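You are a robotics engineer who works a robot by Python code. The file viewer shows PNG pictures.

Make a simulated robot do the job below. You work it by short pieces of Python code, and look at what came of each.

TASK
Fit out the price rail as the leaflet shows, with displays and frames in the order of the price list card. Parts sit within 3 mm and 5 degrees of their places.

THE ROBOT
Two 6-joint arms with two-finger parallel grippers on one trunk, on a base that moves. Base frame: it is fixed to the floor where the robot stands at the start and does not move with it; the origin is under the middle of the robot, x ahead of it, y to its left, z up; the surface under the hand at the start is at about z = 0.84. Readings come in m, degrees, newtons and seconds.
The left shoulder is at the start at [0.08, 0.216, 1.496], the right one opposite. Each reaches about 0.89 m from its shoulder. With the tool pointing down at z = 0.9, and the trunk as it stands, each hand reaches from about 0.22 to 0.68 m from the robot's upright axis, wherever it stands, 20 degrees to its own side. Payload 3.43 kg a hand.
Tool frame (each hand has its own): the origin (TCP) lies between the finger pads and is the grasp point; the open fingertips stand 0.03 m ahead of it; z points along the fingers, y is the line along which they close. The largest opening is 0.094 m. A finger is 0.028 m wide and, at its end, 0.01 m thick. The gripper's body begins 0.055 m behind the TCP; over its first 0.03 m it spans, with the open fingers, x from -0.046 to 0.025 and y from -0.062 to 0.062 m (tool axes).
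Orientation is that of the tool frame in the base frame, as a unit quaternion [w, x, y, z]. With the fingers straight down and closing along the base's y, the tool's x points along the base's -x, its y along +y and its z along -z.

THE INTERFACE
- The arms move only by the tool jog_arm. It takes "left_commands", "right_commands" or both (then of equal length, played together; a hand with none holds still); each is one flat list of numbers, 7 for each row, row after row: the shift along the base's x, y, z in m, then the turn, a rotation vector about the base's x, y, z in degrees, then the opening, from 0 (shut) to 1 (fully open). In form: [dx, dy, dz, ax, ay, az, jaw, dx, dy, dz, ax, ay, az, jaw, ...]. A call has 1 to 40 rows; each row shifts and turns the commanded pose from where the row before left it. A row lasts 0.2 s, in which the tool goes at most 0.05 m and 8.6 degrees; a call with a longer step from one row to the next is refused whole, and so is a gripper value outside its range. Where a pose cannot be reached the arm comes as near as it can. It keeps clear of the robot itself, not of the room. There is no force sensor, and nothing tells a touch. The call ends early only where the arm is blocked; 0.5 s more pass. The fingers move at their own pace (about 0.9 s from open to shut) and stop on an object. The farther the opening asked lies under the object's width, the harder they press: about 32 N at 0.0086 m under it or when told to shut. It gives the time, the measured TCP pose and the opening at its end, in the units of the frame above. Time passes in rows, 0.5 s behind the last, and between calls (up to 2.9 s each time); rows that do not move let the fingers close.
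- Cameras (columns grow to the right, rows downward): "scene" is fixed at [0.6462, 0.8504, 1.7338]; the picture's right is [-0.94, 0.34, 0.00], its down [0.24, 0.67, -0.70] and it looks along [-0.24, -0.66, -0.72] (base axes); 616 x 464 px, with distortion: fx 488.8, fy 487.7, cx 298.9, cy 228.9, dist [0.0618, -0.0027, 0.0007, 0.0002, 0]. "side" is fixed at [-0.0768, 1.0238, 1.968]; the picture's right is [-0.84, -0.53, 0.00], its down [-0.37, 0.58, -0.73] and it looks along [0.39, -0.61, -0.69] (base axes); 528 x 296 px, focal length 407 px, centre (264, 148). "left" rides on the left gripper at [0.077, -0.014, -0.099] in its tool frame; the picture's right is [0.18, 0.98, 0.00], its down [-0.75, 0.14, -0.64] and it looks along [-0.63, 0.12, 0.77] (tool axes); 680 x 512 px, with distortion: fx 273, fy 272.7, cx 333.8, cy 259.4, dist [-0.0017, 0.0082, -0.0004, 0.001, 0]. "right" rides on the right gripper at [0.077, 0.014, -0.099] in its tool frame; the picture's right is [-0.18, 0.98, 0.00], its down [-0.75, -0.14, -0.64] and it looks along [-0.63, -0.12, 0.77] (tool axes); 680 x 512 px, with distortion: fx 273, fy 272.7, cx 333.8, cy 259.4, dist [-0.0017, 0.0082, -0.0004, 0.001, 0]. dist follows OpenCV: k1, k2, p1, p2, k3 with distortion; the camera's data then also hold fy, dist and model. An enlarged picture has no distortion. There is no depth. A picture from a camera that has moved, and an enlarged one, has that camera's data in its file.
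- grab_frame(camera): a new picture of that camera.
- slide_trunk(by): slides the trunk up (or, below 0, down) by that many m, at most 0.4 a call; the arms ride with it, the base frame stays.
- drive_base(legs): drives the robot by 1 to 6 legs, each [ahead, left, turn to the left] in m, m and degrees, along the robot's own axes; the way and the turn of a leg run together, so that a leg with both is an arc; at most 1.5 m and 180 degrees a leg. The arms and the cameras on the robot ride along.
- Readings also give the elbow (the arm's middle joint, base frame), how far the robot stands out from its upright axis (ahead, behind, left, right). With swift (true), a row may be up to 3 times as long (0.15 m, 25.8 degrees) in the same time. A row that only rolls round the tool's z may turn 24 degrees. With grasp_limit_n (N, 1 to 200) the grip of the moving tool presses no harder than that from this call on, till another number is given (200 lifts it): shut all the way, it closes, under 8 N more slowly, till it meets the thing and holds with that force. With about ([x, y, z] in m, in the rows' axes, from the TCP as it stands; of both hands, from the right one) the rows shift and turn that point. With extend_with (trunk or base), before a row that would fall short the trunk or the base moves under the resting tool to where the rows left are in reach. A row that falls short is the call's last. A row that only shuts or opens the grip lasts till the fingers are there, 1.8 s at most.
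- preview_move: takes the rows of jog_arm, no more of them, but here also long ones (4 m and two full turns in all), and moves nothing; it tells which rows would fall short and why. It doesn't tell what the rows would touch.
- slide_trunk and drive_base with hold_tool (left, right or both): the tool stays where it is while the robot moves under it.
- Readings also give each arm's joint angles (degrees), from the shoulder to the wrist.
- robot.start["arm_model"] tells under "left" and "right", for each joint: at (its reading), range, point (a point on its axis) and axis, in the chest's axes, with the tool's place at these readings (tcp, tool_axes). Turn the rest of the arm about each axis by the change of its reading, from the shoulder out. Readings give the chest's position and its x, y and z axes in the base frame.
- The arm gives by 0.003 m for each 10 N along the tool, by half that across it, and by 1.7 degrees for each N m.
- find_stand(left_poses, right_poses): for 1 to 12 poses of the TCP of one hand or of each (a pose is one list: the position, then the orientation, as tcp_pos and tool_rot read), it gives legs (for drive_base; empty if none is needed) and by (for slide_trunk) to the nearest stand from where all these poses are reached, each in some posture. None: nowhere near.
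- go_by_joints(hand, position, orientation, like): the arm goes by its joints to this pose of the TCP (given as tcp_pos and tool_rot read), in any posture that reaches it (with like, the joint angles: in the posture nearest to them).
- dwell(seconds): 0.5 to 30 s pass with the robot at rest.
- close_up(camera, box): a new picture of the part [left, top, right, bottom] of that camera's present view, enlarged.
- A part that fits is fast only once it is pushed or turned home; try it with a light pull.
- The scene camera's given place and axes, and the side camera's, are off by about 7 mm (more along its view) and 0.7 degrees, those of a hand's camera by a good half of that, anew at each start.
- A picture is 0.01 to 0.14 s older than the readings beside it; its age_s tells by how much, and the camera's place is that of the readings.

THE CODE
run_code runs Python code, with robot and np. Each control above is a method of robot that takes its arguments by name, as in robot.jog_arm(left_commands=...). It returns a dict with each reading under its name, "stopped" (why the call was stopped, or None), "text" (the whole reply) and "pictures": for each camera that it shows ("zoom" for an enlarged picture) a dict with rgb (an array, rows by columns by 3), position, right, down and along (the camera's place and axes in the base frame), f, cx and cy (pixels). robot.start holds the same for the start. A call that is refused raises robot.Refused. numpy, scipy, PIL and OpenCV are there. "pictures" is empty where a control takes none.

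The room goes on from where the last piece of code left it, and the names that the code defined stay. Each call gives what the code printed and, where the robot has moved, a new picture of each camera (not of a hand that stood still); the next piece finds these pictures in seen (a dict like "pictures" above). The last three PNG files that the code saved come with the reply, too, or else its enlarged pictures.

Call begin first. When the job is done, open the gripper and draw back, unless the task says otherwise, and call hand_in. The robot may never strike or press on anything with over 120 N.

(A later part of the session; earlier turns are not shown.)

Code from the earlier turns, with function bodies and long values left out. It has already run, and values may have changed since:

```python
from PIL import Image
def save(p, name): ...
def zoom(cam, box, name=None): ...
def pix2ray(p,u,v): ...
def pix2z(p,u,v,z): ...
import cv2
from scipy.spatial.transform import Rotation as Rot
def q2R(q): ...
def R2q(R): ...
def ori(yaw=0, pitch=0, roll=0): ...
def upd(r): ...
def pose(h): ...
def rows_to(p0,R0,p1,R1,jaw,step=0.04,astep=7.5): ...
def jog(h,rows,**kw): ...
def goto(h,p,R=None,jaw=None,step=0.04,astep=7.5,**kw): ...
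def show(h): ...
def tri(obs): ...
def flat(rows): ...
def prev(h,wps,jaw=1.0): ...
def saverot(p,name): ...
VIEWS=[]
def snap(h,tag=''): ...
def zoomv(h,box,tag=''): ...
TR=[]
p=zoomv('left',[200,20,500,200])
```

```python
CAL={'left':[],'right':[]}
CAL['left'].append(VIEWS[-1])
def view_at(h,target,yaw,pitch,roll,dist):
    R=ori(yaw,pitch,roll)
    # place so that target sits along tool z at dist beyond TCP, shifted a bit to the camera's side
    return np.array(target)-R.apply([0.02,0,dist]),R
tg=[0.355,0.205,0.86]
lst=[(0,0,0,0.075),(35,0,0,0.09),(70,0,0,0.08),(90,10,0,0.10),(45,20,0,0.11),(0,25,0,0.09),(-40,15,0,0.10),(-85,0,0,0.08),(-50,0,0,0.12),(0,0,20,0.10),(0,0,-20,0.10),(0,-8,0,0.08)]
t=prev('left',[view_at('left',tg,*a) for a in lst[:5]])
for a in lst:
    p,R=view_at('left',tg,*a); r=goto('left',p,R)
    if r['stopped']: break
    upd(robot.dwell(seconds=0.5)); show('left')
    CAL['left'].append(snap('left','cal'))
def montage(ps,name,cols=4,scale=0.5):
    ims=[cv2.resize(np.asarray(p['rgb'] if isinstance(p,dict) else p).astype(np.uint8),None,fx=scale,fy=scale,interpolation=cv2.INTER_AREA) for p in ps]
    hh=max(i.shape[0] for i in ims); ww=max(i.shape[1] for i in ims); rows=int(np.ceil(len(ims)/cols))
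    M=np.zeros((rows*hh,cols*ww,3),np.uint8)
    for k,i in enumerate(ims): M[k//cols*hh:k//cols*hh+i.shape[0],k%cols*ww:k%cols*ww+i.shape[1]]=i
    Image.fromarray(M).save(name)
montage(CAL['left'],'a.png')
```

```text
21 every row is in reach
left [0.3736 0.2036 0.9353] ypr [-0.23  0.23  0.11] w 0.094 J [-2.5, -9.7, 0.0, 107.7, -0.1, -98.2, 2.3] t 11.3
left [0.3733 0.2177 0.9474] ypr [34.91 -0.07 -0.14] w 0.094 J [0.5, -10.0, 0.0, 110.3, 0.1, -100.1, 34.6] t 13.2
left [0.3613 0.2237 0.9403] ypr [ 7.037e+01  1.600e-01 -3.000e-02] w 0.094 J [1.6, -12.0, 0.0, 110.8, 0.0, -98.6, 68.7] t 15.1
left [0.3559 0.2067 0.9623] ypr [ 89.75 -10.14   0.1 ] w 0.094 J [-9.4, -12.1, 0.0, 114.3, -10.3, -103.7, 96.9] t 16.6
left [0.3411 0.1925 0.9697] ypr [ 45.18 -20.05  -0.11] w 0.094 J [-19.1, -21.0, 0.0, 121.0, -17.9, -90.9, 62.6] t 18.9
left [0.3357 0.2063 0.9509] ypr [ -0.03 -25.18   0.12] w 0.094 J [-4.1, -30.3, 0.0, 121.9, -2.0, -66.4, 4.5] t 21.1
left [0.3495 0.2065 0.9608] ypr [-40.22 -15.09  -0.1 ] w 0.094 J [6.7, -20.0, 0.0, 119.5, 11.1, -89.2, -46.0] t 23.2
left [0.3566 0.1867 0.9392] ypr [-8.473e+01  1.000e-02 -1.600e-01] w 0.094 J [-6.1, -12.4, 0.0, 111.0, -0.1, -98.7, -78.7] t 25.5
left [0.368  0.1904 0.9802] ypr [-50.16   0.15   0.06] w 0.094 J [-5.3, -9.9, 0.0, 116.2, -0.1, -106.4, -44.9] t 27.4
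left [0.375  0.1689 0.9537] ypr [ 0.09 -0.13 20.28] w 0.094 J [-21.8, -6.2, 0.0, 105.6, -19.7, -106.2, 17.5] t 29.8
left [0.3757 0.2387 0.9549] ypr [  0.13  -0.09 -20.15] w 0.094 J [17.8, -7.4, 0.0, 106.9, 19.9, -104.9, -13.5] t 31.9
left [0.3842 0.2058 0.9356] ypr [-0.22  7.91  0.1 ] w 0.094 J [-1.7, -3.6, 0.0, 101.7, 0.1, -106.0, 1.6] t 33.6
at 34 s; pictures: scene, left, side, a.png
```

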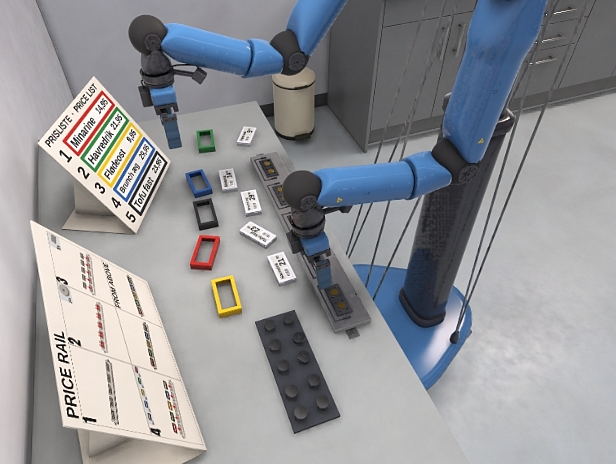

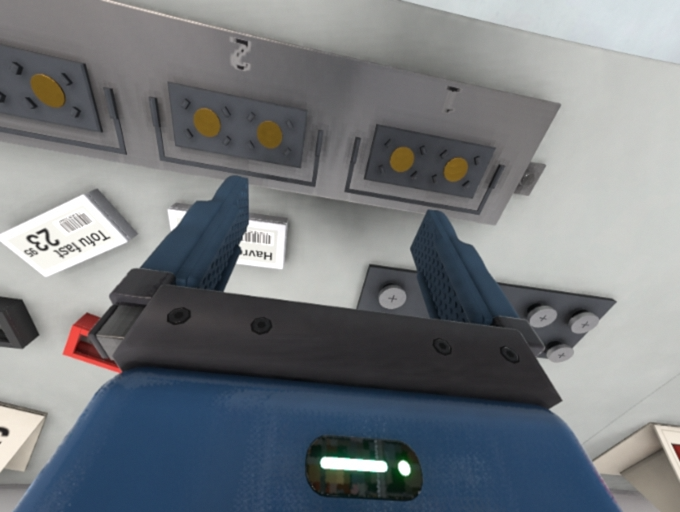

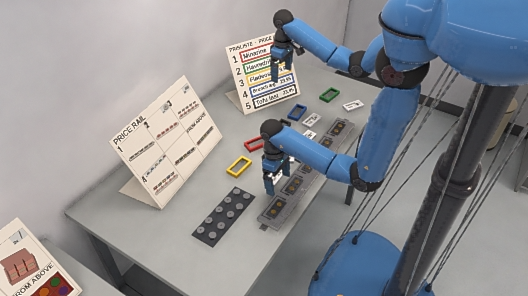

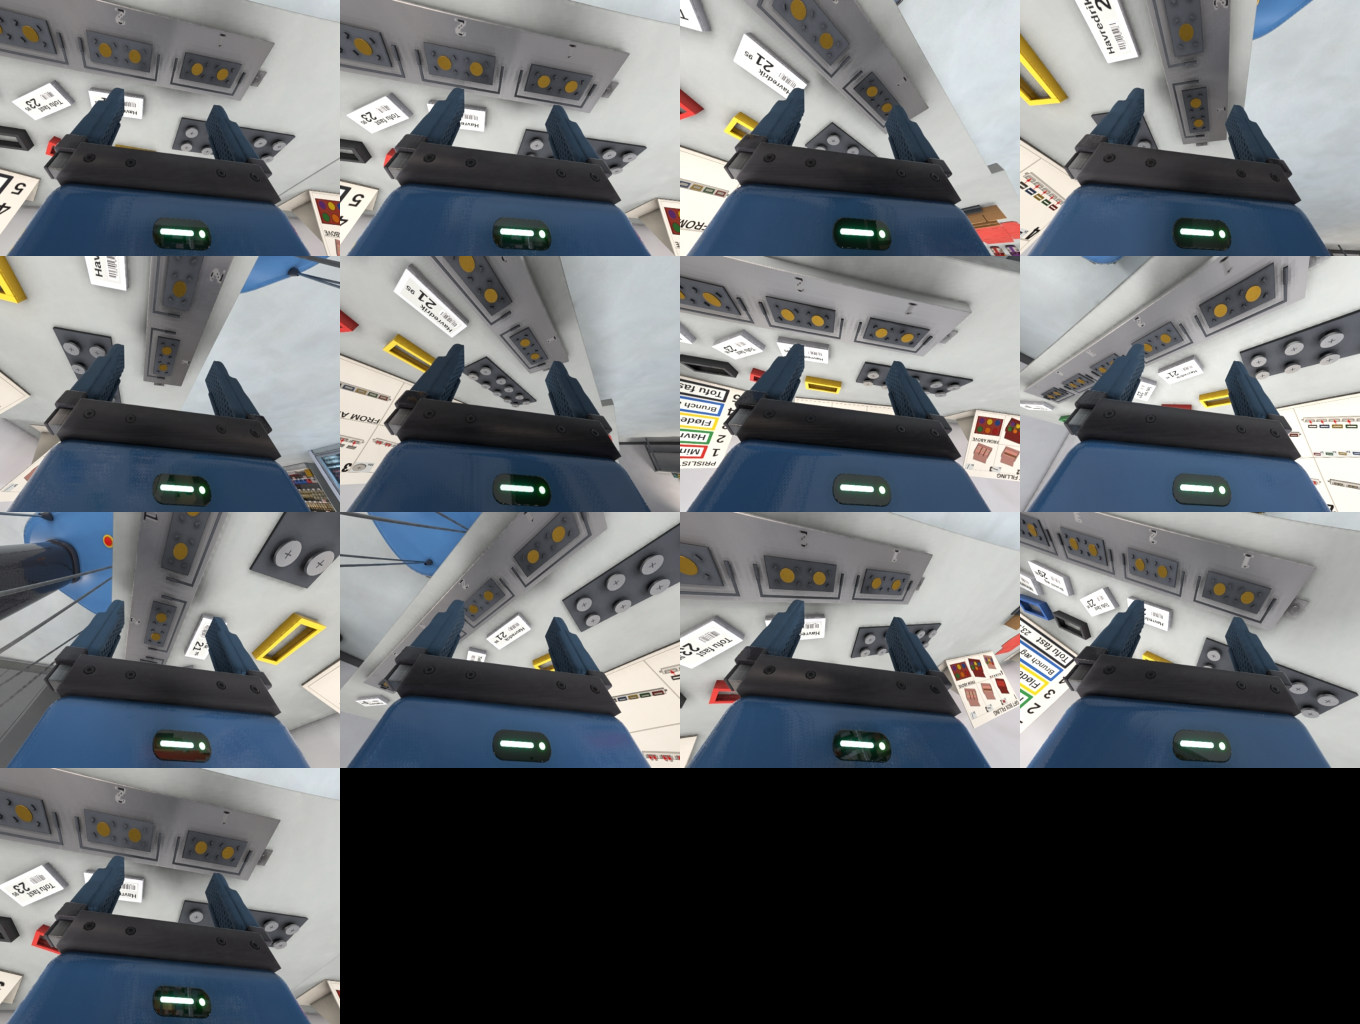

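```python
from scipy.optimize import least_squares
from scipy import ndimage as ndi
def camRt(p):
    M=np.array([p['right'],p['down'],p['along']]).T
    return Rot.from_matrix(M),np.array(p['position'],float)
for p in CAL['left']:
    Rc,tc=camRt(p); t,R=p['tcp']
    print((R.inv().apply(tc-t)*1000).round(2),(R.inv()*Rc).as_rotvec(degrees=True).round(2))
def gold_blobs(p,minA=25):
    im=np.asarray(p['rgb']).astype(float); g=(im[...,0]-im[...,2])/(im.sum(2)/3+10)
    m=(g>0.42)&(im[...,1]>0.6*im[...,0])&(im[...,1]<0.9*im[...,0])
    lab,n=ndi.label(m); out=[]
    for i,s in enumerate(ndi.find_objects(lab)):
        mm=lab==i+1
        if mm.sum()<minA: continue
        if s[0].start<2 or s[1].start<2 or s[0].stop>im.shape[0]-2 or s[1].stop>im.shape[1]-2: continue
        d=ndi.binary_dilation(mm,iterations=3); a=im[...,0]-im[...,2]
        core=ndi.binary_erosion(mm,iterations=2)
        if core.sum()<3: continue
        hi=np.median(a[core]); lo=np.median(a[ndi.binary_dilation(d,iterations=2)&~d])
        w=np.clip(((a-lo)/(hi-lo)-0.2)/0.6,0,1)*d
        yy,xx=np.nonzero(w); ww=w[yy,xx]
        out.append((np.sum(xx*ww)/ww.sum(),np.sum(yy*ww)/ww.sum(),ww.sum()))
    return out
for p in CAL['left']:
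    print([tuple(pix2z(p,u,v,0.862)[:2].round(3)) for u,v,a in gold_blobs(p)])
```

```text
[ 77.49 -15.14 -98.71] [-33.08 -27.66  75.88]
[ 76.24 -15.61 -99.43] [-33.29 -27.6   75.85]
[  76.82  -14.23 -100.57] [-33.24 -27.61  75.72]
[ 76.98 -13.61 -99.28] [-33.27 -27.89  75.85]
[ 78.17 -13.64 -99.95] [-33.26 -27.62  75.91]
[  76.41  -14.78 -100.34] [-33.26 -27.55  75.97]
[  77.43  -16.54 -100.2 ] [-33.32 -27.76  75.94]
[ 77.26 -13.22 -98.69] [-33.36 -27.61  75.85]
[  77.49  -13.93 -100.15] [-33.17 -27.49  76.09]
[ 77.01 -14.93 -99.71] [-33.23 -27.73  75.83]
[ 76.27 -13.33 -99.46] [-33.23 -27.54  76.01]
[  77.49  -13.15 -100.23] [-33.25 -27.51  75.94]
[ 75.18 -14.16 -99.02] [-33.21 -27.43  75.89]
[(np.float64(0.352), np.float64(0.04)), (np.float64(0.352), np.float64(0.124)), (np.float64(0.352), np.float64(0.161)), (np.float64(0.352), np.float64(0.246)), (np.float64(0.352), np.float64(0.284)), (np.float64(0.529), np.float64(0.156)), (np.float64(0.694), np.float64(0.841))]
[(np.float64(0.352), np.float64(0.04)), (np.float64(0.352), np.float64(0.124)), (np.float64(0.352), np.float64(0.161)), (np.float64(0.352), np.float64(0.246)), (np.float64(0.352), np.float64(0.284))]
[(np.float64(0.352), np.float64(0.161)), (np.float64(0.352), np.float64(0.247)), (np.float64(0.352), np.float64(0.284)), (np.float64(0.536), np.float64(0.14)), (np.float64(0.57), np.float64(0.141)), (np.float64(0.354), np.float64(0.946))]
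[(np.float64(0.352), np.float64(0.16)), (np.float64(0.352), np.float64(0.246)), (np.float64(0.352), np.float64(0.283)), (np.float64(0.824), np.float64(0.474))]
[(np.float64(0.352), np.float64(0.158)), (np.float64(0.352), np.float64(0.243)), (np.float64(0.352), np.float64(0.28)), (np.float64(-0.782), np.float64(1.042)), (np.float64(1.627), np.float64(2.28))]
[(np.float64(0.352), np.float64(0.161)), (np.float64(0.554), np.float64(0.152)), (np.float64(0.352), np.float64(0.246)), (np.float64(0.351), np.float64(0.284))]
[(np.float64(0.352), np.float64(0.04)), (np.float64(0.353), np.float64(0.124)), (np.float64(0.353), np.float64(0.162)), (np.float64(0.352), np.float64(0.247)), (np.float64(0.352), np.float64(0.285)), (np.float64(0.535), np.float64(0.17)), (np.float64(0.575), np.float64(0.169)), (np.float64(0.683), np.float64(0.836)), (np.float64(2.56), np.float64(3.054)), (np.float64(2.598), np.float64(3.666))]
[(np.float64(0.353), np.float64(0.285)), (np.float64(0.353), np.float64(0.248)), (np.float64(0.354), np.float64(0.163)), (np.float64(0.354), np.float64(0.127)), (np.float64(0.353), np.float64(0.006)), (np.float64(0.354), np.float64(-0.078)), (np.float64(0.354), np.float64(-0.114)), (np.float64(0.539), np.float64(0.169)), (np.float64(0.354), np.float64(-0.196)), (np.float64(0.355), np.float64(-0.233)), (np.float64(0.579), np.float64(0.16))]
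[(np.float64(0.355), np.float64(0.248)), (np.float64(0.355), np.float64(0.163)), (np.float64(0.548), np.float64(0.186)), (np.float64(0.579), np.float64(0.173)), (np.float64(0.355), np.float64(0.126)), (np.float64(0.636), np.float64(-0.576))]
[(np.float64(0.353), np.float64(0.285)), (np.float64(0.353), np.float64(0.248)), (np.float64(0.353), np.float64(0.163)), (np.float64(0.353), np.float64(0.126)), (np.float64(0.542), np.float64(0.15)), (np.float64(0.558), np.float64(0.133)), (np.float64(0.582), np.float64(0.151))]
[(np.float64(0.353), np.float64(0.124)), (np.float64(0.353), np.float64(0.162)), (np.float64(0.353), np.float64(0.247)), (np.float64(0.353), np.float64(0.284)), (np.float64(0.742), np.float64(1.179)), (np.float64(0.719), np.float64(1.003)), (np.float64(0.698), np.float64(0.841)), (np.float64(1.618), np.float64(2.509)), (np.float64(1.602), np.float64(2.127))]
[(np.float64(0.352), np.float64(-0.076)), (np.float64(0.352), np.float64(0.007)), (np.float64(0.352), np.float64(0.043)), (np.float64(0.352), np.float64(0.127)), (np.float64(0.352), np.float64(0.163)), (np.float64(0.352), np.float64(0.248)), (np.float64(0.352), np.float64(0.285)), (np.float64(0.536), np.float64(0.157))]
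[(np.float64(0.352), np.float64(0.042)), (np.float64(0.352), np.float64(0.126)), (np.float64(0.353), np.float64(0.162)), (np.float64(0.352), np.float64(0.247)), (np.float64(0.352), np.float64(0.284)), (np.float64(0.862), np.float64(0.31))]
at 34 s; pictures: none, as the robot has not moved
```

```python
np.set_printoptions(suppress=True,linewidth=200)
for i in range(3):
    r=robot.grab_frame(camera='left'); print(r['text']); print([k for k in r]); print(r['pictures']['left']['position'],r['pictures']['left']['along'])
    r=upd(robot.dwell(seconds=0.5)); print(r['text'])
```

```text
taken
['stopped', 'text', 'taken', 'pictures']
[0.3233 0.1917 1.044 ] [ 0.5179  0.1192 -0.8471]
t: 34.1
left_tcp_pos: [0.3841, 0.2058, 0.9356]
left_tool_rot: [-0.069, 0.002, 0.998, 0.001]
left_width: 0.094
left_joint angles: [-1.7, -3.6, 0.0, 101.7, 0.1, -106.0, 1.6]
left_elbow: [0.0964, 0.2141, 1.1325]
right_tcp_pos: [0.602, -0.1732, 1.094]
right_tool_rot: [-0.001, 0.0, 1.0, 0.0]
right_width: 0.0942
right_joint angles: [-4.6, 31.0, 0.0, 83.2, 0.0, -114.2, 4.6]
right_elbow: [0.298, -0.1968, 1.2063]
trunk travel left (down, up): [-0.827, 0.013]
robot x, y, heading: [-0.0023, 0.0022, -0.1]
stands out: [0.648, 0.332, 0.305, 0.304]
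chest position: [0.0002, -0.0009, 1.4956]
chest axes: [[1.0, 0.0, -0.0003], [0.0, 1.0, 0.0], [0.0003, 0.0, 1.0]]
taken
['stopped', 'text', 'taken', 'pictures']
[0.3232 0.1917 1.044 ] [ 0.5179  0.1189 -0.8471]
t: 34.6
left_tcp_pos: [0.384, 0.2059, 0.9357]
left_tool_rot: [-0.069, 0.002, 0.998, 0.001]
left_width: 0.094
left_joint angles: [-1.7, -3.6, 0.0, 101.7, 0.1, -106.0, 1.6]
left_elbow: [0.0964, 0.2141, 1.1325]
right_tcp_pos: [0.6019, -0.1732, 1.0941]
right_tool_rot: [-0.001, 0.0, 1.0, 0.0]
right_width: 0.0942
right_joint angles: [-4.6, 31.0, 0.0, 83.2, 0.0, -114.2, 4.6]
right_elbow: [0.298, -0.1968, 1.2063]
trunk travel left (down, up): [-0.827, 0.013]
robot x, y, heading: [-0.0023, 0.0022, -0.1]
stands out: [0.648, 0.332, 0.305, 0.304]
chest position: [0.0001, -0.0008, 1.4956]
chest axes: [[1.0, 0.0, -0.0002], [0.0, 1.0, 0.0], [0.0002, 0.0, 1.0]]
taken
['stopped', 'text', 'taken', 'pictures']
[0.3231 0.1918 1.044 ] [ 0.518   0.1189 -0.8471]
t: 35.1
left_tcp_pos: [0.3841, 0.2059, 0.9357]
left_tool_rot: [-0.069, 0.002, 0.998, 0.001]
left_width: 0.094
left_joint angles: [-1.7, -3.6, 0.0, 101.7, 0.1, -106.0, 1.6]
left_elbow: [0.0964, 0.2141, 1.1325]
right_tcp_pos: [0.602, -0.1732, 1.094]
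right_tool_rot: [-0.001, 0.0, 1.0, 0.0]
right_width: 0.0942
right_joint angles: [-4.6, 31.0, 0.0, 83.2, 0.0, -114.2, 4.6]
right_elbow: [0.298, -0.1968, 1.2063]
trunk travel left (down, up): [-0.827, 0.013]
robot x, y, heading: [-0.0023, 0.0022, -0.1]
stands out: [0.648, 0.332, 0.305, 0.304]
chest position: [0.0001, -0.0009, 1.4956]
chest axes: [[1.0, 0.0, -0.0002], [0.0, 1.0, 0.0], [0.0002, 0.0, 1.0]]
at 35 s; pictures: scene, side
```

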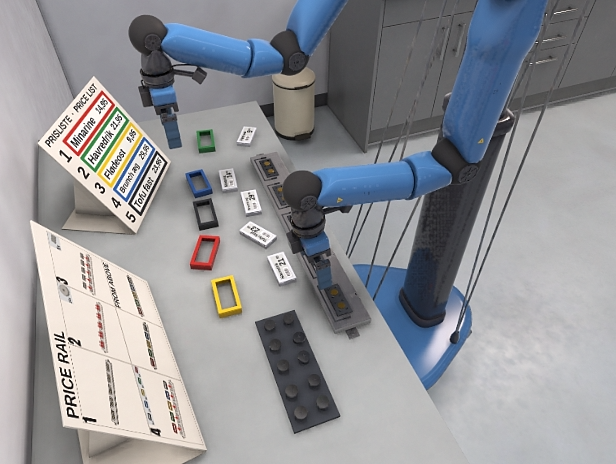

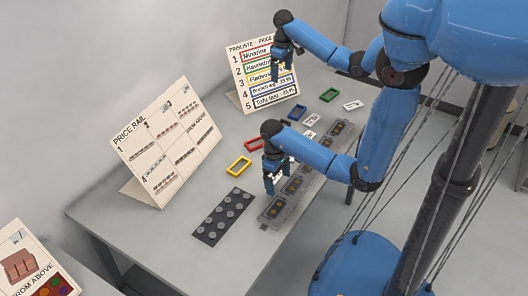

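```python
def nominal(h):
    ts=[];Rs=[]
    for p in CAL[h]:
        Rc,tc=camRt(p); t,R=p['tcp']; ts.append(R.inv().apply(tc-t)); Rs.append((R.inv()*Rc).as_quat())
    return Rot.from_quat(Rs).mean(),np.mean(ts,0)
NOM={'left':nominal('left')}; print(NOM['left'][1],NOM['left'][0].as_matrix().T)
def project(p,Rc,tc,X):
    Y=Rc.inv().apply(np.atleast_2d(X)-tc); x=Y[:,0]/Y[:,2]; y=Y[:,1]/Y[:,2]
    if p.get('dist') is not None:
        k1,k2,p1,p2,k3=p['dist']; r2=x*x+y*y; s=1+k1*r2+k2*r2*r2+k3*r2**3
        x,y=x*s+2*p1*x*y+p2*(r2+2*x*x), y*s+p1*(r2+2*y*y)+2*p2*x*y
    return np.c_[x*p['f']+p['cx'],y*p.get('fy',p['f'])+p['cy']]
th=np.linspace(0,2*np.pi,24,endpoint=False); CIRC=np.c_[np.cos(th),np.sin(th),0*th]
def polyc(P):
    x,y=P.T; x1,y1=np.roll(x,-1),np.roll(y,-1); c=x*y1-x1*y; A=c.sum()/2
    return np.array([((x+x1)*c).sum(),((y+y1)*c).sum()])/(6*A),abs(A)
PAD0=np.array([[0.3525,0.2655-0.1222*(k//2)+(0.0187 if k%2==0 else -0.0187),0.862] for k in range(10)])
def toolest(p,w=0.5):
    h=p['h']; Rc,tc=camRt(p); t,R=p['tcp']; Rn,tn=NOM[h]
    R2=Rc*Rn.inv(); Rm=Rot.from_rotvec((R2*R.inv()).as_rotvec()*w)*R
    t2=tc-Rm.apply(tn); return t*(1-w)+t2*w,Rm
def padobs(p,PAD=PAD0,tol=0.009):
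    o=[]
    for u,v,a in gold_blobs(p):
        X=pix2z(p,u,v,0.862); d=np.linalg.norm(PAD-X,axis=1); k=d.argmin()
        if d[k]<tol:
            Rc,tc=camRt(p); c,A=polyc(project(p,Rc,tc,PAD[k]+CIRC*0.0087))
            if 0.8<a/A<1.2: o.append((k,u,v,a/A))
    return o
for p in CAL['left']: p['obs']=padobs(p); print([(o[0],round(o[3],2)) for o in p['obs']])
def fit(h,w,free=False,sp=0.0004,sr=0.0012):
    V=[p for p in CAL[h] if len(p['obs'])]; ks=sorted({o[0] for p in V for o in p['obs']})
    T=[toolest(p,w) for p in V]; Rn,tn=NOM[h]
    def unpack(x):
        c=x[6:9]; yaw=x[9]; pit=x[10]; sep=x[11]
        s=np.array([(2-k//2)*pit+(sep/2 if k%2==0 else -sep/2) for k in range(10)])
        P=c+np.outer(s,[-np.sin(yaw),np.cos(yaw),0])
        return Rn*Rot.from_rotvec(x[3:6]),tn+x[:3],P
    def res(x):
        Rm,tm,P=unpack(x); out=[]
        for i,p in enumerate(V):
            t,R=T[i]
            if free:
                e=x[12+6*i:18+6*i]; t=t+e[:3]; R=Rot.from_rotvec(e[3:])*R; out+=list(e[:3]/sp*0.2)+list(e[3:]/sr*0.2)
            Rc=R*Rm; tc=t+R.apply(tm)
            for k,u,v,a in p['obs']:
                c,A=polyc(project(p,Rc,tc,P[k]+CIRC*0.0087)); out+=[c[0]-u,c[1]-v]
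        return np.array(out)
    x0=np.r_[np.zeros(6),0.3525,0.021,0.862,0,0.1222,0.0374,np.zeros(6*len(V) if free else 0)]
    s=least_squares(res,x0,x_scale=0.001); x=s.x
    cov=np.linalg.inv(s.jac.T@s.jac)*np.mean(s.fun**2)*len(s.fun)/(len(s.fun)-len(x))
    print('w',w,'rms',np.sqrt(np.mean(s.fun**2)).round(3),'dt',(x[:3]*1000).round(2),'dr',np.degrees(x[3:6]).round(2),'c',x[6:9].round(4),'yaw',np.degrees(x[9]).round(2),x[10:12].round(5),'sd',(np.sqrt(np.diag(cov))[:12]*1000).round(2))
    return unpack(x),x
for w in (0,0.5,1): fit('left',w)
(Rm,tm,PAD),x=fit('left',0.5,True)
print((x[12:].reshape(-1,6)*1000).round(2))
```

```text
[ 0.07694076 -0.01432644 -0.09967205] [[ 0.18447437  0.98283725  0.00039615]
 [-0.75330348  0.14165072 -0.64223745]
 [-0.631271    0.11817793  0.76650564]]
[(np.int64(1), np.float64(0.82)), (np.int64(0), np.float64(0.82))]
[(np.int64(3), np.float64(0.8)), (np.int64(2), np.float64(0.81)), (np.int64(1), np.float64(0.82)), (np.int64(0), np.float64(0.83))]
[(np.int64(2), np.float64(0.8)), (np.int64(1), np.float64(0.82)), (np.int64(0), np.float64(0.82))]
[(np.int64(2), np.float64(0.8)), (np.int64(1), np.float64(0.82)), (np.int64(0), np.float64(0.83))]
[(np.int64(2), np.float64(0.84)), (np.int64(1), np.float64(0.84)), (np.int64(0), np.float64(0.81))]
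[(np.int64(2), np.float64(0.84)), (np.int64(1), np.float64(0.83)), (np.int64(0), np.float64(0.82))]
[(np.int64(4), np.float64(0.82)), (np.int64(3), np.float64(0.82)), (np.int64(2), np.float64(0.83)), (np.int64(1), np.float64(0.83)), (np.int64(0), np.float64(0.83))]
[(np.int64(0), np.float64(0.81)), (np.int64(1), np.float64(0.81)), (np.int64(6), np.float64(0.83)), (np.int64(7), np.float64(0.84)), (np.int64(8), np.float64(0.9))]
[]
[(np.int64(0), np.float64(0.8)), (np.int64(1), np.float64(0.81))]
[(np.int64(3), np.float64(0.8)), (np.int64(2), np.float64(0.81)), (np.int64(1), np.float64(0.81)), (np.int64(0), np.float64(0.81))]
[(np.int64(6), np.float64(0.82)), (np.int64(5), np.float64(0.81)), (np.int64(4), np.float64(0.8)), (np.int64(1), np.float64(0.81)), (np.int64(0), np.float64(0.82))]
[(np.int64(0), np.float64(0.8))]
w 0 rms 1.095 dt [  4.13  -2.04 -21.62] dr [ 0.3   0.05 -0.56] c [ 0.3558 -0.0003  0.8619] yaw 0.68 [0.13569 0.04131] sd [ 2.06  1.06  5.67  3.34  7.8   7.47  2.11  5.57  0.62 10.28  3.68  1.14]
w 0.5 rms 0.679 dt [ 1.67 -0.42 -9.56] dr [ 0.17 -0.31 -0.37] c [0.3545 0.0103 0.8615] yaw 0.32 [0.12853 0.03905] sd [1.19 0.63 3.25 2.05 4.83 4.63 1.24 3.19 0.36 6.38 2.11 0.65]
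w 1 rms 0.723 dt [ 0.89  1.3  -2.26] dr [-0.02 -0.9   0.01] c [0.3523 0.0164 0.8612] yaw -0.29 [0.12441 0.03772] sd [1.21 0.65 3.33 2.16 5.15 4.92 1.29 3.27 0.37 6.81 2.16 0.67]
w 0.5 rms 0.101 dt [-0.14  0.39 -1.93] dr [ 0.1  -0.45 -0.21] c [0.3535 0.0174 0.8613] yaw 0.05 [0.12387 0.03764] sd [0.64 0.38 1.99 1.22 2.59 2.23 0.63 1.86 0.43 3.26 1.23 0.37]
[[-0.23 -0.17 -0.14 -0.23  0.17  0.1 ]
 [ 0.45  0.17 -0.28  0.06 -0.35  0.09]
 [ 0.26 -0.07  0.03 -0.21 -0.2   0.98]
 [ 0.21 -0.16  0.2   0.03 -0.14 -0.33]
 [-0.36  0.57  0.27  0.6   0.34  0.48]
 [ 0.07 -0.16 -0.21 -0.39 -0.04  0.01]
 [-0.04 -1.02 -0.73 -0.12  0.15 -0.6 ]
 [-0.04  0.56  0.11 -0.17  0.04  0.53]
 [ 0.29 -0.48  0.07 -0.46 -0.3  -0.1 ]
 [-0.59  0.32  0.5   0.83  0.6   0.2 ]
 [-0.2  -0.03 -0.1  -0.51  0.15 -1.22]
 [ 0.2   0.47  0.26  0.5  -0.06 -0.27]]
at 35 s; pictures: none, as the robot has not moved
```

```python
goto('left',[0.42,0.50,1.02],ori(0,0)); show('left')
tg=[0.355,-0.16,0.86]
lst=[(0,0,0,0.11),(0,0,0,0.075),(-35,0,0,0.09),(-70,0,0,0.08),(-90,10,0,0.10),(-45,20,0,0.11),(0,25,0,0.09),(40,15,0,0.10),(85,0,0,0.08),(50,0,0,0.12),(0,0,20,0.10),(0,0,-20,0.10),(0,-8,0,0.08)]
t=prev('right',[([0.52,-0.17,1.03],ori())]+[view_at('right',tg,*a) for a in lst[:5]])
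goto('right',[0.52,-0.17,1.03],ori())
for a in lst:
    p,R=view_at('right',tg,*a); r=goto('right',p,R)
    if r['stopped']: break
    upd(robot.dwell(seconds=0.5))
    CAL['right'].append(snap('right','cal'))
for p in [[0.37,-0.05,0.94],[0.36,0.05,0.98],[0.39,0.12,0.95],[0.40,-0.1,1.0],[0.37,-0.23,0.93],[0.38,-0.3,0.97]]:
    r=goto('right',p,ori())
    if r['stopped']: break
    upd(robot.dwell(seconds=0.5)); show('right')
    CAL['right'].append(snap('right','cal'))
montage(CAL['right'],'a.png',cols=5,scale=0.4)
```

```text
left [0.4228 0.4991 1.0206] ypr [-0.11  0.34 -0.  ] w 0.094 J [39.6, 15.6, 0.0, 93.5, -0.2, -109.3, -39.9] t 37.3
21 every row is in reach
right [ 0.3685 -0.0521  0.94  ] ypr [0.   0.23 0.  ] w 0.0942 J [-29.6, -3.7, 0.0, 102.7, 0.1, -99.2, 29.6] t 65.5
right [0.3607 0.053  0.9807] ypr [0.   0.23 0.  ] w 0.0942 J [-43.6, 5.6, 0.0, 99.7, 0.1, -105.4, 43.7] t 67.0
right [0.3909 0.1187 0.9503] ypr [ 0.   -0.11 -0.11] w 0.0942 J [-47.3, 15.9, 0.0, 80.4, -0.3, -96.3, 47.3] t 68.4
right [ 0.4005 -0.0985  0.9969] ypr [ 0.   -0.23  0.  ] w 0.0942 J [-20.1, -1.4, 0.0, 110.9, -0.1, -109.2, 20.0] t 70.7
right [ 0.3692 -0.2315  0.932 ] ypr [0.11 0.11 0.11] w 0.0942 J [3.3, -10.4, 0.0, 108.0, 0.1, -97.7, -3.4] t 72.6
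right [ 0.38   -0.299   0.9698] ypr [0.11 0.11 0.11] w 0.0942 J [15.8, -6.5, 0.0, 111.2, 0.0, -104.8, -15.9] t 74.1
at 74 s; pictures: scene, right, left, side, a.png
```

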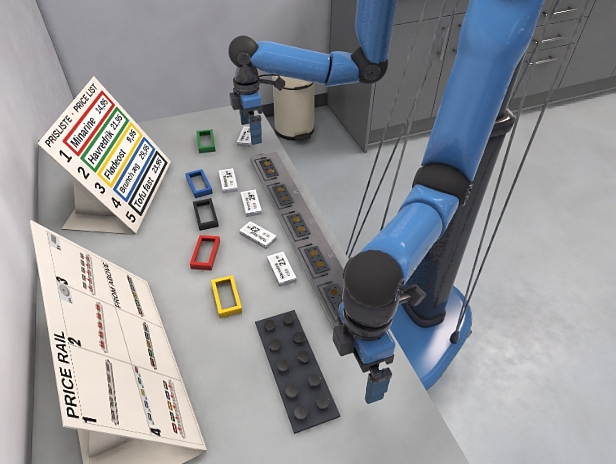

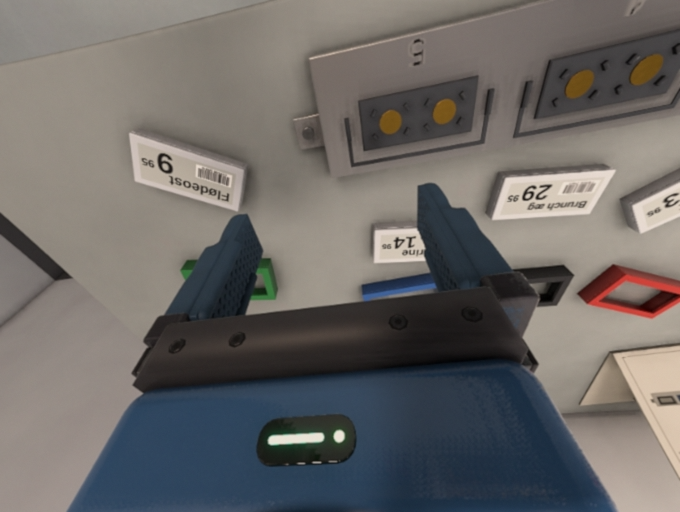

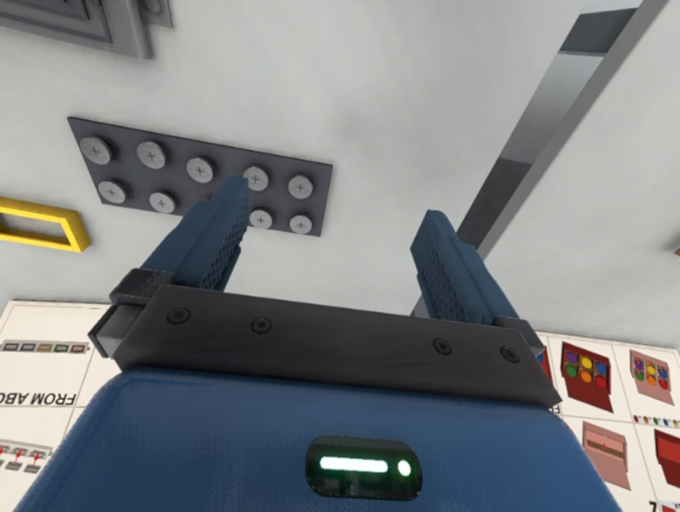

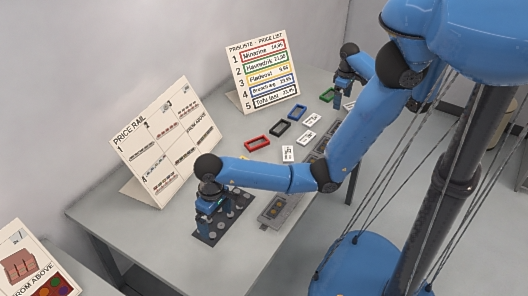

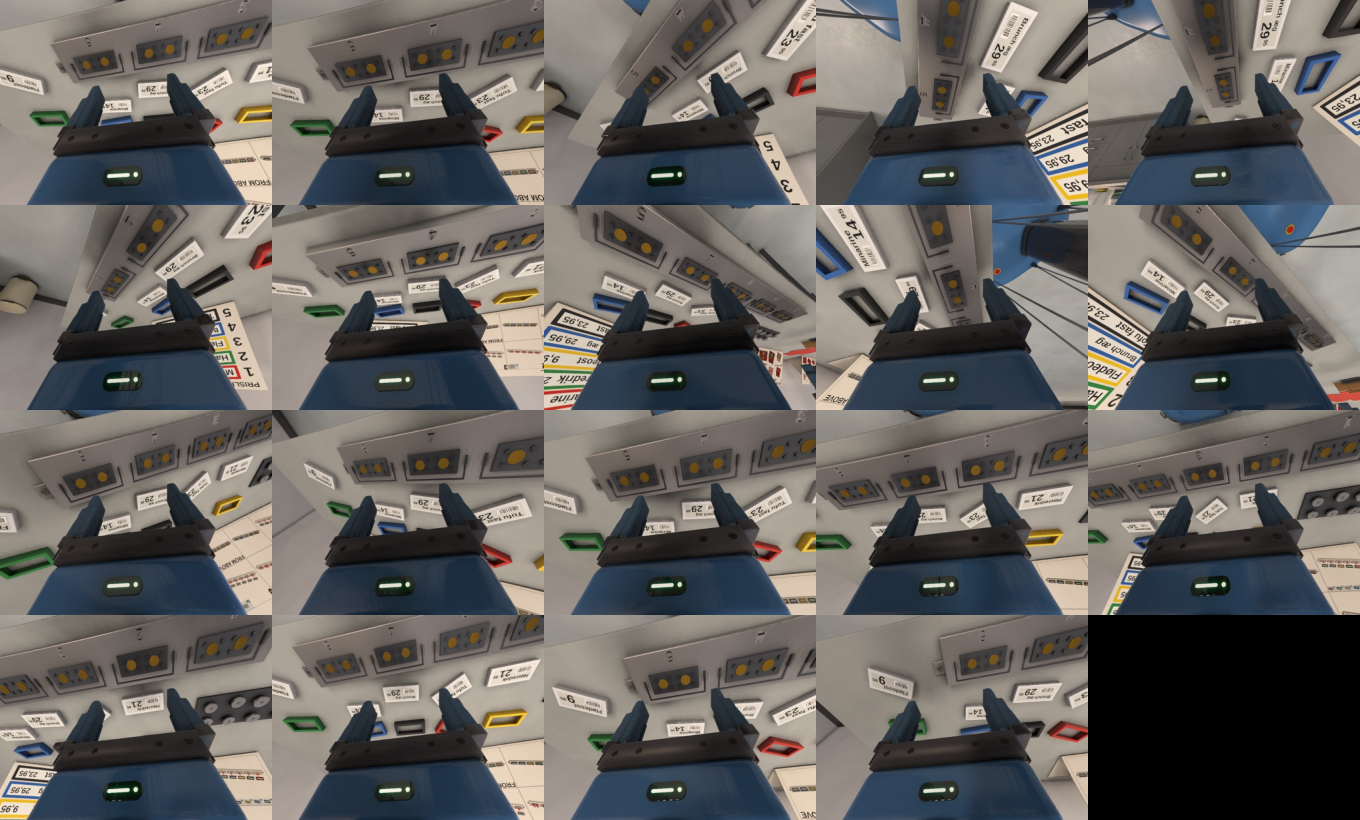

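```python
goto('right',[0.36,-0.52,1.02],ori()); show('right')
goto('left',[0.38,0.33,0.96],ori())
for p in [[0.37,0.28,0.93],[0.37,0.14,0.93],[0.38,0.03,0.97],[0.37,-0.08,0.94],[0.38,-0.18,0.95],[0.40,0.1,1.01]]:
    r=goto('left',p,ori())
    if r['stopped']: break
    upd(robot.dwell(seconds=0.5)); show('left')
    CAL['left'].append(snap('left','cal'))
NOM['left']=nominal('left'); NOM['right']=nominal('right'); print(NOM['left'][1],NOM['right'][1])
PR=0.0079
def padobs(p,PAD=PAD0,tol=0.011):
    o=[]
    for u,v,a in gold_blobs(p):
        X=pix2z(p,u,v,0.862); d=np.linalg.norm(PAD-X,axis=1); k=int(d.argmin())
        if d[k]<tol:
            Rc,tc=camRt(p); c,A=polyc(project(p,Rc,tc,PAD[k]+CIRC*PR))
            if 0.88<a/A<1.12 and a>50: o.append((k,u,v,float(a/A)))
    return o
for h in CAL:
    for p in CAL[h]: p['obs']=padobs(p); print(h,[(o[0],round(o[3],2)) for o in p['obs']])
def fit2(w=0.5,sp=0.0004,sr=0.0008):
    V=[p for h in CAL for p in CAL[h] if len(p['obs'])]
    T=[toolest(p,w) for p in V]
    def unpack(x):
        c=x[12:15]; yaw=x[15]; pit=x[16]; sep=x[17]
        s=np.array([(2-k//2)*pit+(sep/2 if k%2==0 else -sep/2) for k in range(10)])
        P=c+np.outer(s,[-np.sin(yaw),np.cos(yaw),0])
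        M={h:(NOM[h][0]*Rot.from_rotvec(x[6*j+3:6*j+6]),NOM[h][1]+x[6*j:6*j+3]) for j,h in enumerate(['left','right'])}
        return M,P
    def res(x):
        M,P=unpack(x); out=[]
        for i,p in enumerate(V):
            t,R=T[i]; Rm,tm=M[p['h']]
            e=x[18+6*i:24+6*i]; t=t+e[:3]; R=Rot.from_rotvec(e[3:])*R; out+=list(e[:3]/sp*0.12)+list(e[3:]/sr*0.12)
            Rc=R*Rm; tc=t+R.apply(tm)
            for k,u,v,a in p['obs']:
                c,A=polyc(project(p,Rc,tc,P[k]+CIRC*PR)); out+=[c[0]-u,c[1]-v]
        return np.array(out)
    x0=np.r_[np.zeros(12),0.3525,0.021,0.862,0,0.1222,0.0374,np.zeros(6*len(V))]
    s=least_squares(res,x0,x_scale=0.001,max_nfev=8); x=s.x
    cov=np.linalg.inv(s.jac.T@s.jac)*np.sum(s.fun**2)/(len(s.fun)-len(x))
    print('rms',np.sqrt(np.sum(s.fun**2)/(len(s.fun)-len(x))).round(3)); print((x[:18]*1000).round(2)); print((np.sqrt(np.diag(cov))[:18]*1000).round(2))
    print('pose corr sd',(x[18:].reshape(-1,6).std(0)*1000).round(2))
    return unpack(x),x
(MOUNT,PAD),x=fit2(); print(PAD.round(4))
```

```text
right [ 0.36   -0.5207  1.0202] ypr [ 0.11 -0.11 -0.11] w 0.0942 J [47.3, 10.7, 0.0, 100.2, 0.0, -110.6, -47.4] t 76.3
left [0.3699 0.2813 0.9299] ypr [-0.    0.11 -0.34] w 0.094 J [13.1, -9.2, 0.0, 106.3, 0.3, -97.4, -13.2] t 79.2
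left [0.3706 0.1403 0.9285] ypr [-0.23  0.11 -0.11] w 0.094 J [-14.6, -9.0, 0.0, 106.0, 0.0, -97.1, 14.4] t 81.0
left [0.378  0.0294 0.9703] ypr [-0.23  0.11 -0.11] w 0.094 J [-31.9, -0.4, 0.0, 104.6, 0.0, -104.4, 31.7] t 82.5
left [ 0.3718 -0.0806  0.9395] ypr [ 0.23 -0.46 -0.12] w 0.094 J [-45.4, 9.0, 0.0, 88.1, -0.2, -96.8, 45.7] t 84.1
left [ 0.3799 -0.1789  0.9495] ypr [0.34 0.11 0.11] w 0.094 J [-52.8, 23.2, 0.0, 69.7, 0.0, -93.0, 53.1] t 85.7
left [0.3982 0.1013 1.0112] ypr [-0.11  0.11  0.23] w 0.094 J [-19.9, -1.0, 0.0, 112.9, -0.1, -112.1, 19.7] t 88.3
[ 0.07698053 -0.0143122  -0.09985284] [ 0.07701365  0.01494444 -0.09841455]
left [(4, 0.97), (3, 0.97), (2, 0.97), (1, 0.99), (0, 0.99)]
left [(4, 0.97), (3, 0.97), (2, 0.98), (1, 1.0), (0, 1.01)]
left [(2, 0.97), (1, 1.0), (0, 0.99)]
left [(2, 0.97), (1, 0.99), (0, 1.0)]
left [(2, 1.01), (1, 1.01), (0, 0.98)]
left [(2, 1.02), (1, 1.0), (0, 0.99)]
left [(4, 0.99), (3, 0.99), (2, 1.01), (1, 1.01), (0, 1.01)]
left [(0, 0.98), (1, 0.98), (2, 0.96), (6, 1.01), (7, 1.01), (8, 1.1)]
left [(1, 0.97), (2, 0.96), (3, 0.97)]
left [(0, 0.97), (1, 0.98), (2, 0.96), (3, 0.95)]
left [(3, 0.97), (2, 0.98), (1, 0.99), (0, 0.98)]
left [(6, 1.0), (5, 0.98), (4, 0.97), (3, 0.97), (2, 0.96), (1, 0.98), (0, 0.99)]
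left [(4, 0.94), (3, 0.94), (2, 0.93), (1, 0.97), (0, 0.98)]
left [(3, 0.98), (2, 0.97), (1, 0.99), (0, 1.0)]
left [(5, 0.96), (4, 0.96), (3, 0.98), (2, 0.99), (1, 0.99), (0, 0.99)]
left [(7, 0.99), (6, 0.99), (5, 1.0), (4, 1.01), (3, 1.0), (2, 1.01), (1, 1.02), (0, 1.02)]
left [(9, 1.0), (8, 1.0), (7, 1.01), (6, 1.01), (5, 1.01), (4, 1.02), (3, 1.04), (2, 1.05)]
left [(9, 1.01), (8, 1.02), (7, 1.01), (6, 1.02), (5, 1.03), (4, 1.04)]
left [(6, 0.97), (5, 0.96), (4, 0.96), (3, 0.98), (2, 0.99), (1, 0.98), (0, 0.99)]
right [(8, 0.89), (9, 0.89)]
right []
right []
right []
right []
right [(9, 0.89)]
right [(8, 0.89), (9, 0.89)]
right [(9, 0.95), (8, 0.96), (7, 0.96), (6, 0.96)]
right [(8, 0.94), (7, 0.98), (6, 0.96)]
right [(9, 0.92), (8, 0.94), (7, 0.95), (6, 0.95), (1, 1.0), (0, 0.96)]
right [(8, 0.9), (9, 0.91)]
right []
right []
right [(4, 0.88), (5, 0.9), (6, 0.9), (7, 0.9), (8, 0.91), (9, 0.91)]
right [(3, 0.89), (4, 0.91), (5, 0.91), (6, 0.89), (7, 0.9), (8, 0.93), (9, 0.92)]
right [(6, 0.89)]
right []
right []
right []
rms 0.1
[  0.44   0.54  -3.32   1.98  -9.51  -1.77   5.07   2.1  -10.36   8.49  -3.49  -4.57 352.95  15.8  860.83  -1.7  125.    38.  ]
[0.19 0.13 0.38 0.79 0.4  0.41 0.27 0.21 0.41 1.05 0.57 0.54 0.11 0.12 0.36 0.46 0.06 0.02]
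pose corr sd [0.41 0.5  0.42 0.39 0.16 0.54]
[[ 0.3534  0.2848  0.8608]
 [ 0.3533  0.2468  0.8608]
 [ 0.3532  0.1598  0.8608]
 [ 0.3531  0.1218  0.8608]
 [ 0.353   0.0348  0.8608]
 [ 0.3529 -0.0032  0.8608]
 [ 0.3528 -0.0902  0.8608]
 [ 0.3527 -0.1282  0.8608]
 [ 0.3526 -0.2152  0.8608]
 [ 0.3525 -0.2532  0.8608]]
at 88 s; pictures: scene, right, left, side
```

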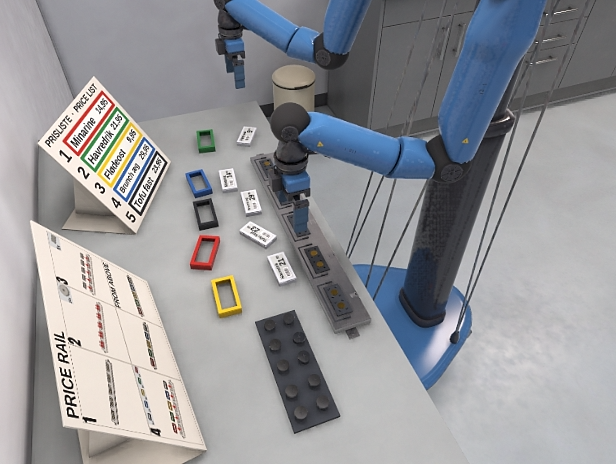

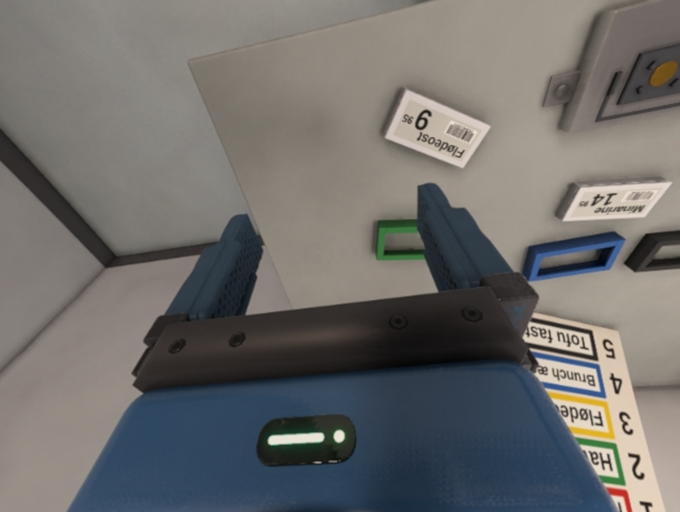

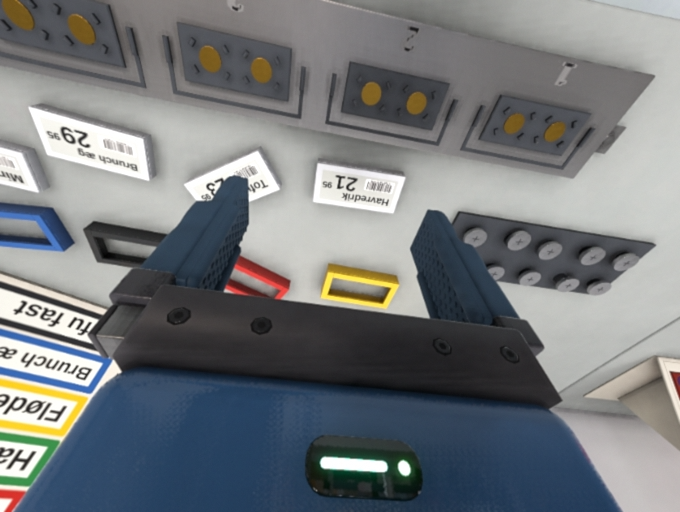

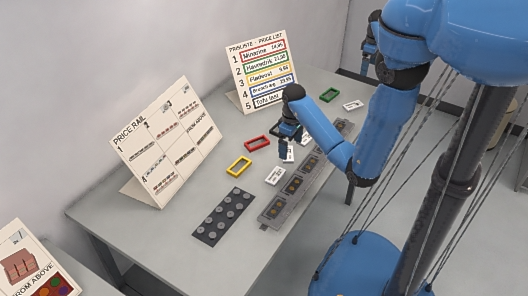

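```python
def cam(p):
    if 'fix' in p: return p['fix']
    t,R=toolest(p); Rm,tm=MOUNT[p['h']]
    return R*Rm, t+R.apply(tm)
def corrected(p):
    Rc,tc=cam(p); M=Rc.as_matrix(); q=dict(p); q.update(position=tc,right=M[:,0],down=M[:,1],along=M[:,2]); return q
def padobs(p,tol=0.005):
    o=[]; q=corrected(p); Rc,tc=cam(p)
    for u,v,a in gold_blobs(p):
        X=pix2z(q,u,v,PAD[0,2]); d=np.linalg.norm(PAD-X,axis=1); k=int(d.argmin())
        if d[k]<tol:
            c,A=polyc(project(p,Rc,tc,PAD[k]+CIRC*0.008))
            if 0.92<a/A<1.08 and a>50: o.append((k,u,v,float(a/A)))
    return o
for h in CAL:
    for p in CAL[h]: p['obs']=padobs(p)
    print(h,[len(p['obs']) for p in CAL[h]],np.mean([o[3] for p in CAL[h] for o in p['obs']]))
(MOUNT,PAD),x=fit2(); print(PAD.round(4))
# screws
SCR={'left':[(178,316),(261,325),(443,346),(510,354)],'right':[(177,346),(237,340),(399,322),(472,314)]}
for h in SCR:
    p=CAL[h][-1]; Rm,tm=MOUNT[h]; M=Rm.as_matrix(); q=dict(p); q.update(position=tm,right=M[:,0],down=M[:,1],along=M[:,2])
    for u,v in SCR[h]:
        d=pix2ray(q,u,v); print(h,((tm+d*(0.025-tm[0])/d[0])*1000).round(1))
    print(h,tm)
```

```text
left [5, 5, 3, 3, 3, 3, 5, 5, 3, 4, 4, 7, 5, 4, 6, 8, 8, 6, 7] 1.0029049369880874
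right [6, 5, 3, 3, 4, 4, 6, 7, 3, 6, 7, 5, 6, 7, 10, 7, 7, 4, 4] 1.0050176883613948
rms 0.099
[  0.41   0.44  -2.83   2.09  -9.02  -2.25   5.52   1.6   -9.8    7.61  -2.32  -5.37 353.07  15.74 860.34  -1.03 124.98  38.  ]
[0.19 0.13 0.32 0.8  0.36 0.35 0.16 0.13 0.32 0.61 0.34 0.34 0.09 0.09 0.31 0.38 0.05 0.02]
pose corr sd [0.45 0.48 0.45 0.44 0.18 0.62]
[[ 0.3533  0.2847  0.8603]
 [ 0.3533  0.2467  0.8603]
 [ 0.3532  0.1597  0.8603]
 [ 0.3532  0.1217  0.8603]
 [ 0.3531  0.0347  0.8603]
 [ 0.353  -0.0033  0.8603]
 [ 0.353  -0.0902  0.8603]
 [ 0.3529 -0.1282  0.8603]
 [ 0.3528 -0.2152  0.8603]
 [ 0.3528 -0.2532  0.8603]]
left [ 25.  -38.7 -65.7]
left [ 25.  -21.1 -65.5]
left [ 25.   22.1 -65.4]
left [ 25.   39.5 -65.5]
left [ 0.07738718 -0.01387434 -0.10268041]
right [ 25.  -38.4 -65.5]
right [ 25.  -20.7 -65.7]
right [ 25.   22.3 -65.5]
right [ 25.   39.7 -65.4]
right [ 0.08253631  0.01654854 -0.10821491]
at 88 s; pictures: none, as the robot has not moved
```

```python
def zoomat(h,X,half,tag=''):
    # enlarged picture around the world point X; half = half width in native px
    r=robot.grab_frame(camera=h); p=r['pictures'][h]; p['tcp']=pose(h); p['h']=h
    Rc,tc=cam(p); u,v=project(p,Rc,tc,X)[0]
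    hh=half*0.75
    b=[max(0,u-half),max(0,v-hh),min(680,u+half),min(512,v+hh)]
    z=zoomv(h,b,tag); z['full']=p
    return z
goto('left',[0.40,0.40,0.98],ori(0,20)); goto('left',[0.41,0.40,0.93],ori(0,42)); upd(robot.dwell(seconds=0.5)); show('left')
z1=zoomat('left',[0.49,0.39,0.85],60); saverot(z1,'a.png')
print({k:v for k,v in z1.items() if k not in('rgb','full')}); print({k:v for k,v in z1['full'].items() if k not in('rgb','full')})
```

```text
left [0.4099 0.3995 0.9321] ypr [ -0.16 -41.84   0.43] w 0.094 J [43.5, -13.7, 0.0, 101.3, 32.2, -58.8, -53.3] t 91.8
{'position': array([0.2861, 0.3862, 0.9546]), 'right': array([-0.1396,  0.9834, -0.1161]), 'down': array([0.1334, 0.1348, 0.9818]), 'along': array([ 0.9812,  0.1215, -0.15  ]), 'f': 1545.4, 'cx': 412.7, 'cy': 796.9, 'age_s': 0.033, 'tcp': (array([0.4099, 0.3995, 0.9321]), Rotation.from_matrix(array([[-0.74505458, -0.0021424 ,  0.66700006],
                            [ 0.0021424 ,  0.999982  ,  0.00560504],
                            [-0.66700006,  0.00560504, -0.74503658]]))), 'h': 'left', 'tag': ''}
{'position': array([0.2861, 0.3862, 0.9546]), 'right': array([-0.1396,  0.9834, -0.1161]), 'down': array([0.1334, 0.1348, 0.9818]), 'along': array([ 0.9812,  0.1215, -0.15  ]), 'f': 273.0, 'cx': 333.8, 'cy': 259.4, 'fy': 272.7, 'dist': array([-0.0017,  0.0082, -0.0004,  0.001 ,  0.    ]), 'model': 'radial', 'age_s': 0.033, 'tcp': (array([0.4099, 0.3995, 0.9321]), Rotation.from_matrix(array([[-0.74505458, -0.0021424 ,  0.66700006],
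                            [ 0.0021424 ,  0.999982  ,  0.00560504],
                            [-0.66700006,  0.00560504, -0.74503658]]))), 'h': 'left'}
at 92 s; pictures: scene, left, side, a.png
```

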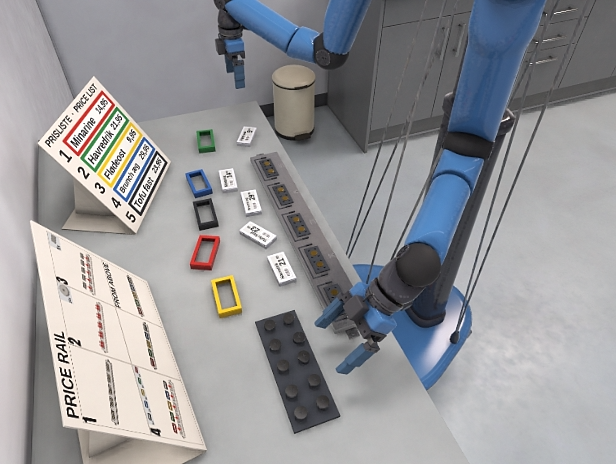

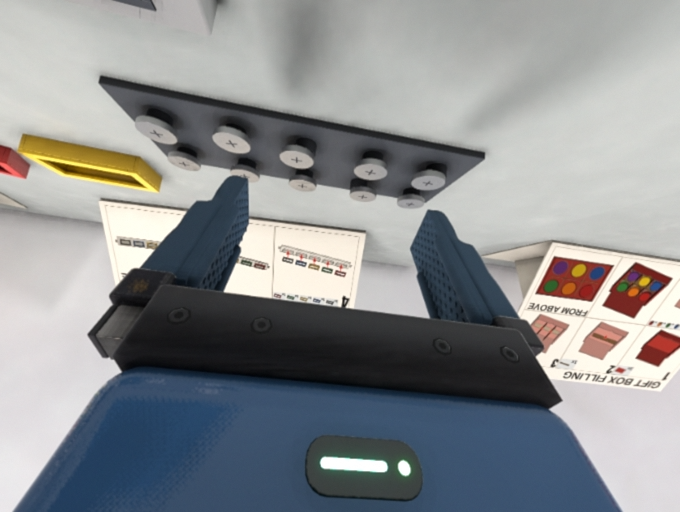

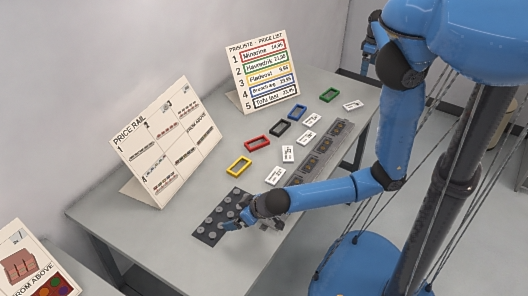

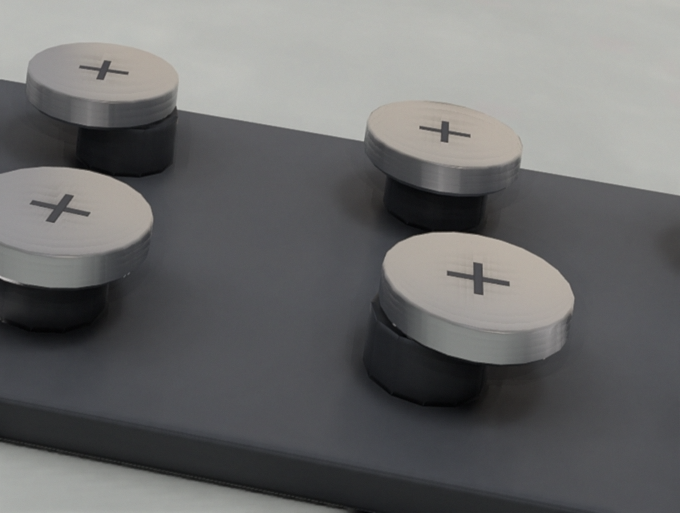

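```python
def ortho(p,c,z,half=(0.04,0.04),res=0.0002,yaw=0):
    # view from above: image up = +x, image left = +y (turned by yaw)
    Rc,tc=cam(p); nx=int(2*half[0]/res); ny=int(2*half[1]/res)
    a=(nx/2-0.5-np.arange(nx))*res; b=(ny/2-0.5-np.arange(ny))*res
    A,B=np.meshgrid(a,b,indexing='ij'); cs,sn=np.cos(np.radians(yaw)),np.sin(np.radians(yaw))
    X=np.c_[c[0]+A.ravel()*cs-B.ravel()*sn,c[1]+A.ravel()*sn+B.ravel()*cs,np.full(A.size,z)]
    uv=project(p,Rc,tc,X).astype(np.float32)
    return cv2.remap(np.asarray(p['rgb']).astype(np.uint8),uv[:,0].reshape(nx,ny),uv[:,1].reshape(nx,ny),cv2.INTER_CUBIC)
def tric(obs): return tri([(corrected(p),u,v) for p,u,v in obs])
def p2z(p,u,v,z): return pix2z(corrected(p),u,v,z)
H,W=z1['rgb'].shape[:2]; print(H,W)
f=lambda u,v:(W-1-u,H-1-v)
print('cell mid near',tric([(z1,*f(478,279)),(TR[0],566,261)]))
print('cell mid far',tric([(z1,*f(444,131)),(TR[0],556,433)]))
print('tray corner top',tric([(z1['full'],100,81),(TR[0],55,37)]), 'bottom', tric([(z1['full'],101,75),(TR[0],58,30)]))
goto('left',[0.38,0.27,0.95],ori(0,42)); goto('left',[0.335,0.27,0.935],ori(0,38)); upd(robot.dwell(seconds=0.5)); show('left')
z2=zoomat('left',[0.353,0.2657,0.86],120); saverot(z2,'a.png')
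z3=zoomat('left',[0.353,0.2657-0.019,0.86],60); saverot(z3,'b.png')
```

```text
513 680
cell mid near [0.47147325 0.37108151 0.85953232]
cell mid far [0.51632167 0.37609015 0.85964003]
tray corner top [0.45010844 0.25027841 0.8436305 ] bottom [0.44926272 0.25005387 0.84030756]
left [0.4099 0.3959 0.933 ] ypr [ -0.16 -41.73   0.43] w 0.094 J [42.8, -14.1, 0.0, 101.8, 31.9, -58.5, -52.7] t 93.1
Traceback (most recent call last):
  File "code21", line 17, in <module>
    z2=zoomat('left',[0.353,0.2657,0.86],120); saverot(z2,'a.png')
  File "code20", line 7, in zoomat
    z=zoomv(h,b,tag); z['full']=p
  File "code11", line 5, in zoomv
    p=zoom(h,box); p['tcp']=pose(h); p['h']=h; p['tag']=tag; return p
  File "code2", line 2, in zoom
    r=robot.close_up(camera=cam, box=[int(b) for b in box]); p=r['pictures']['zoom']
Refused: -51 is not a number from 0 to 680
at 93 s; pictures: scene, left, side
```

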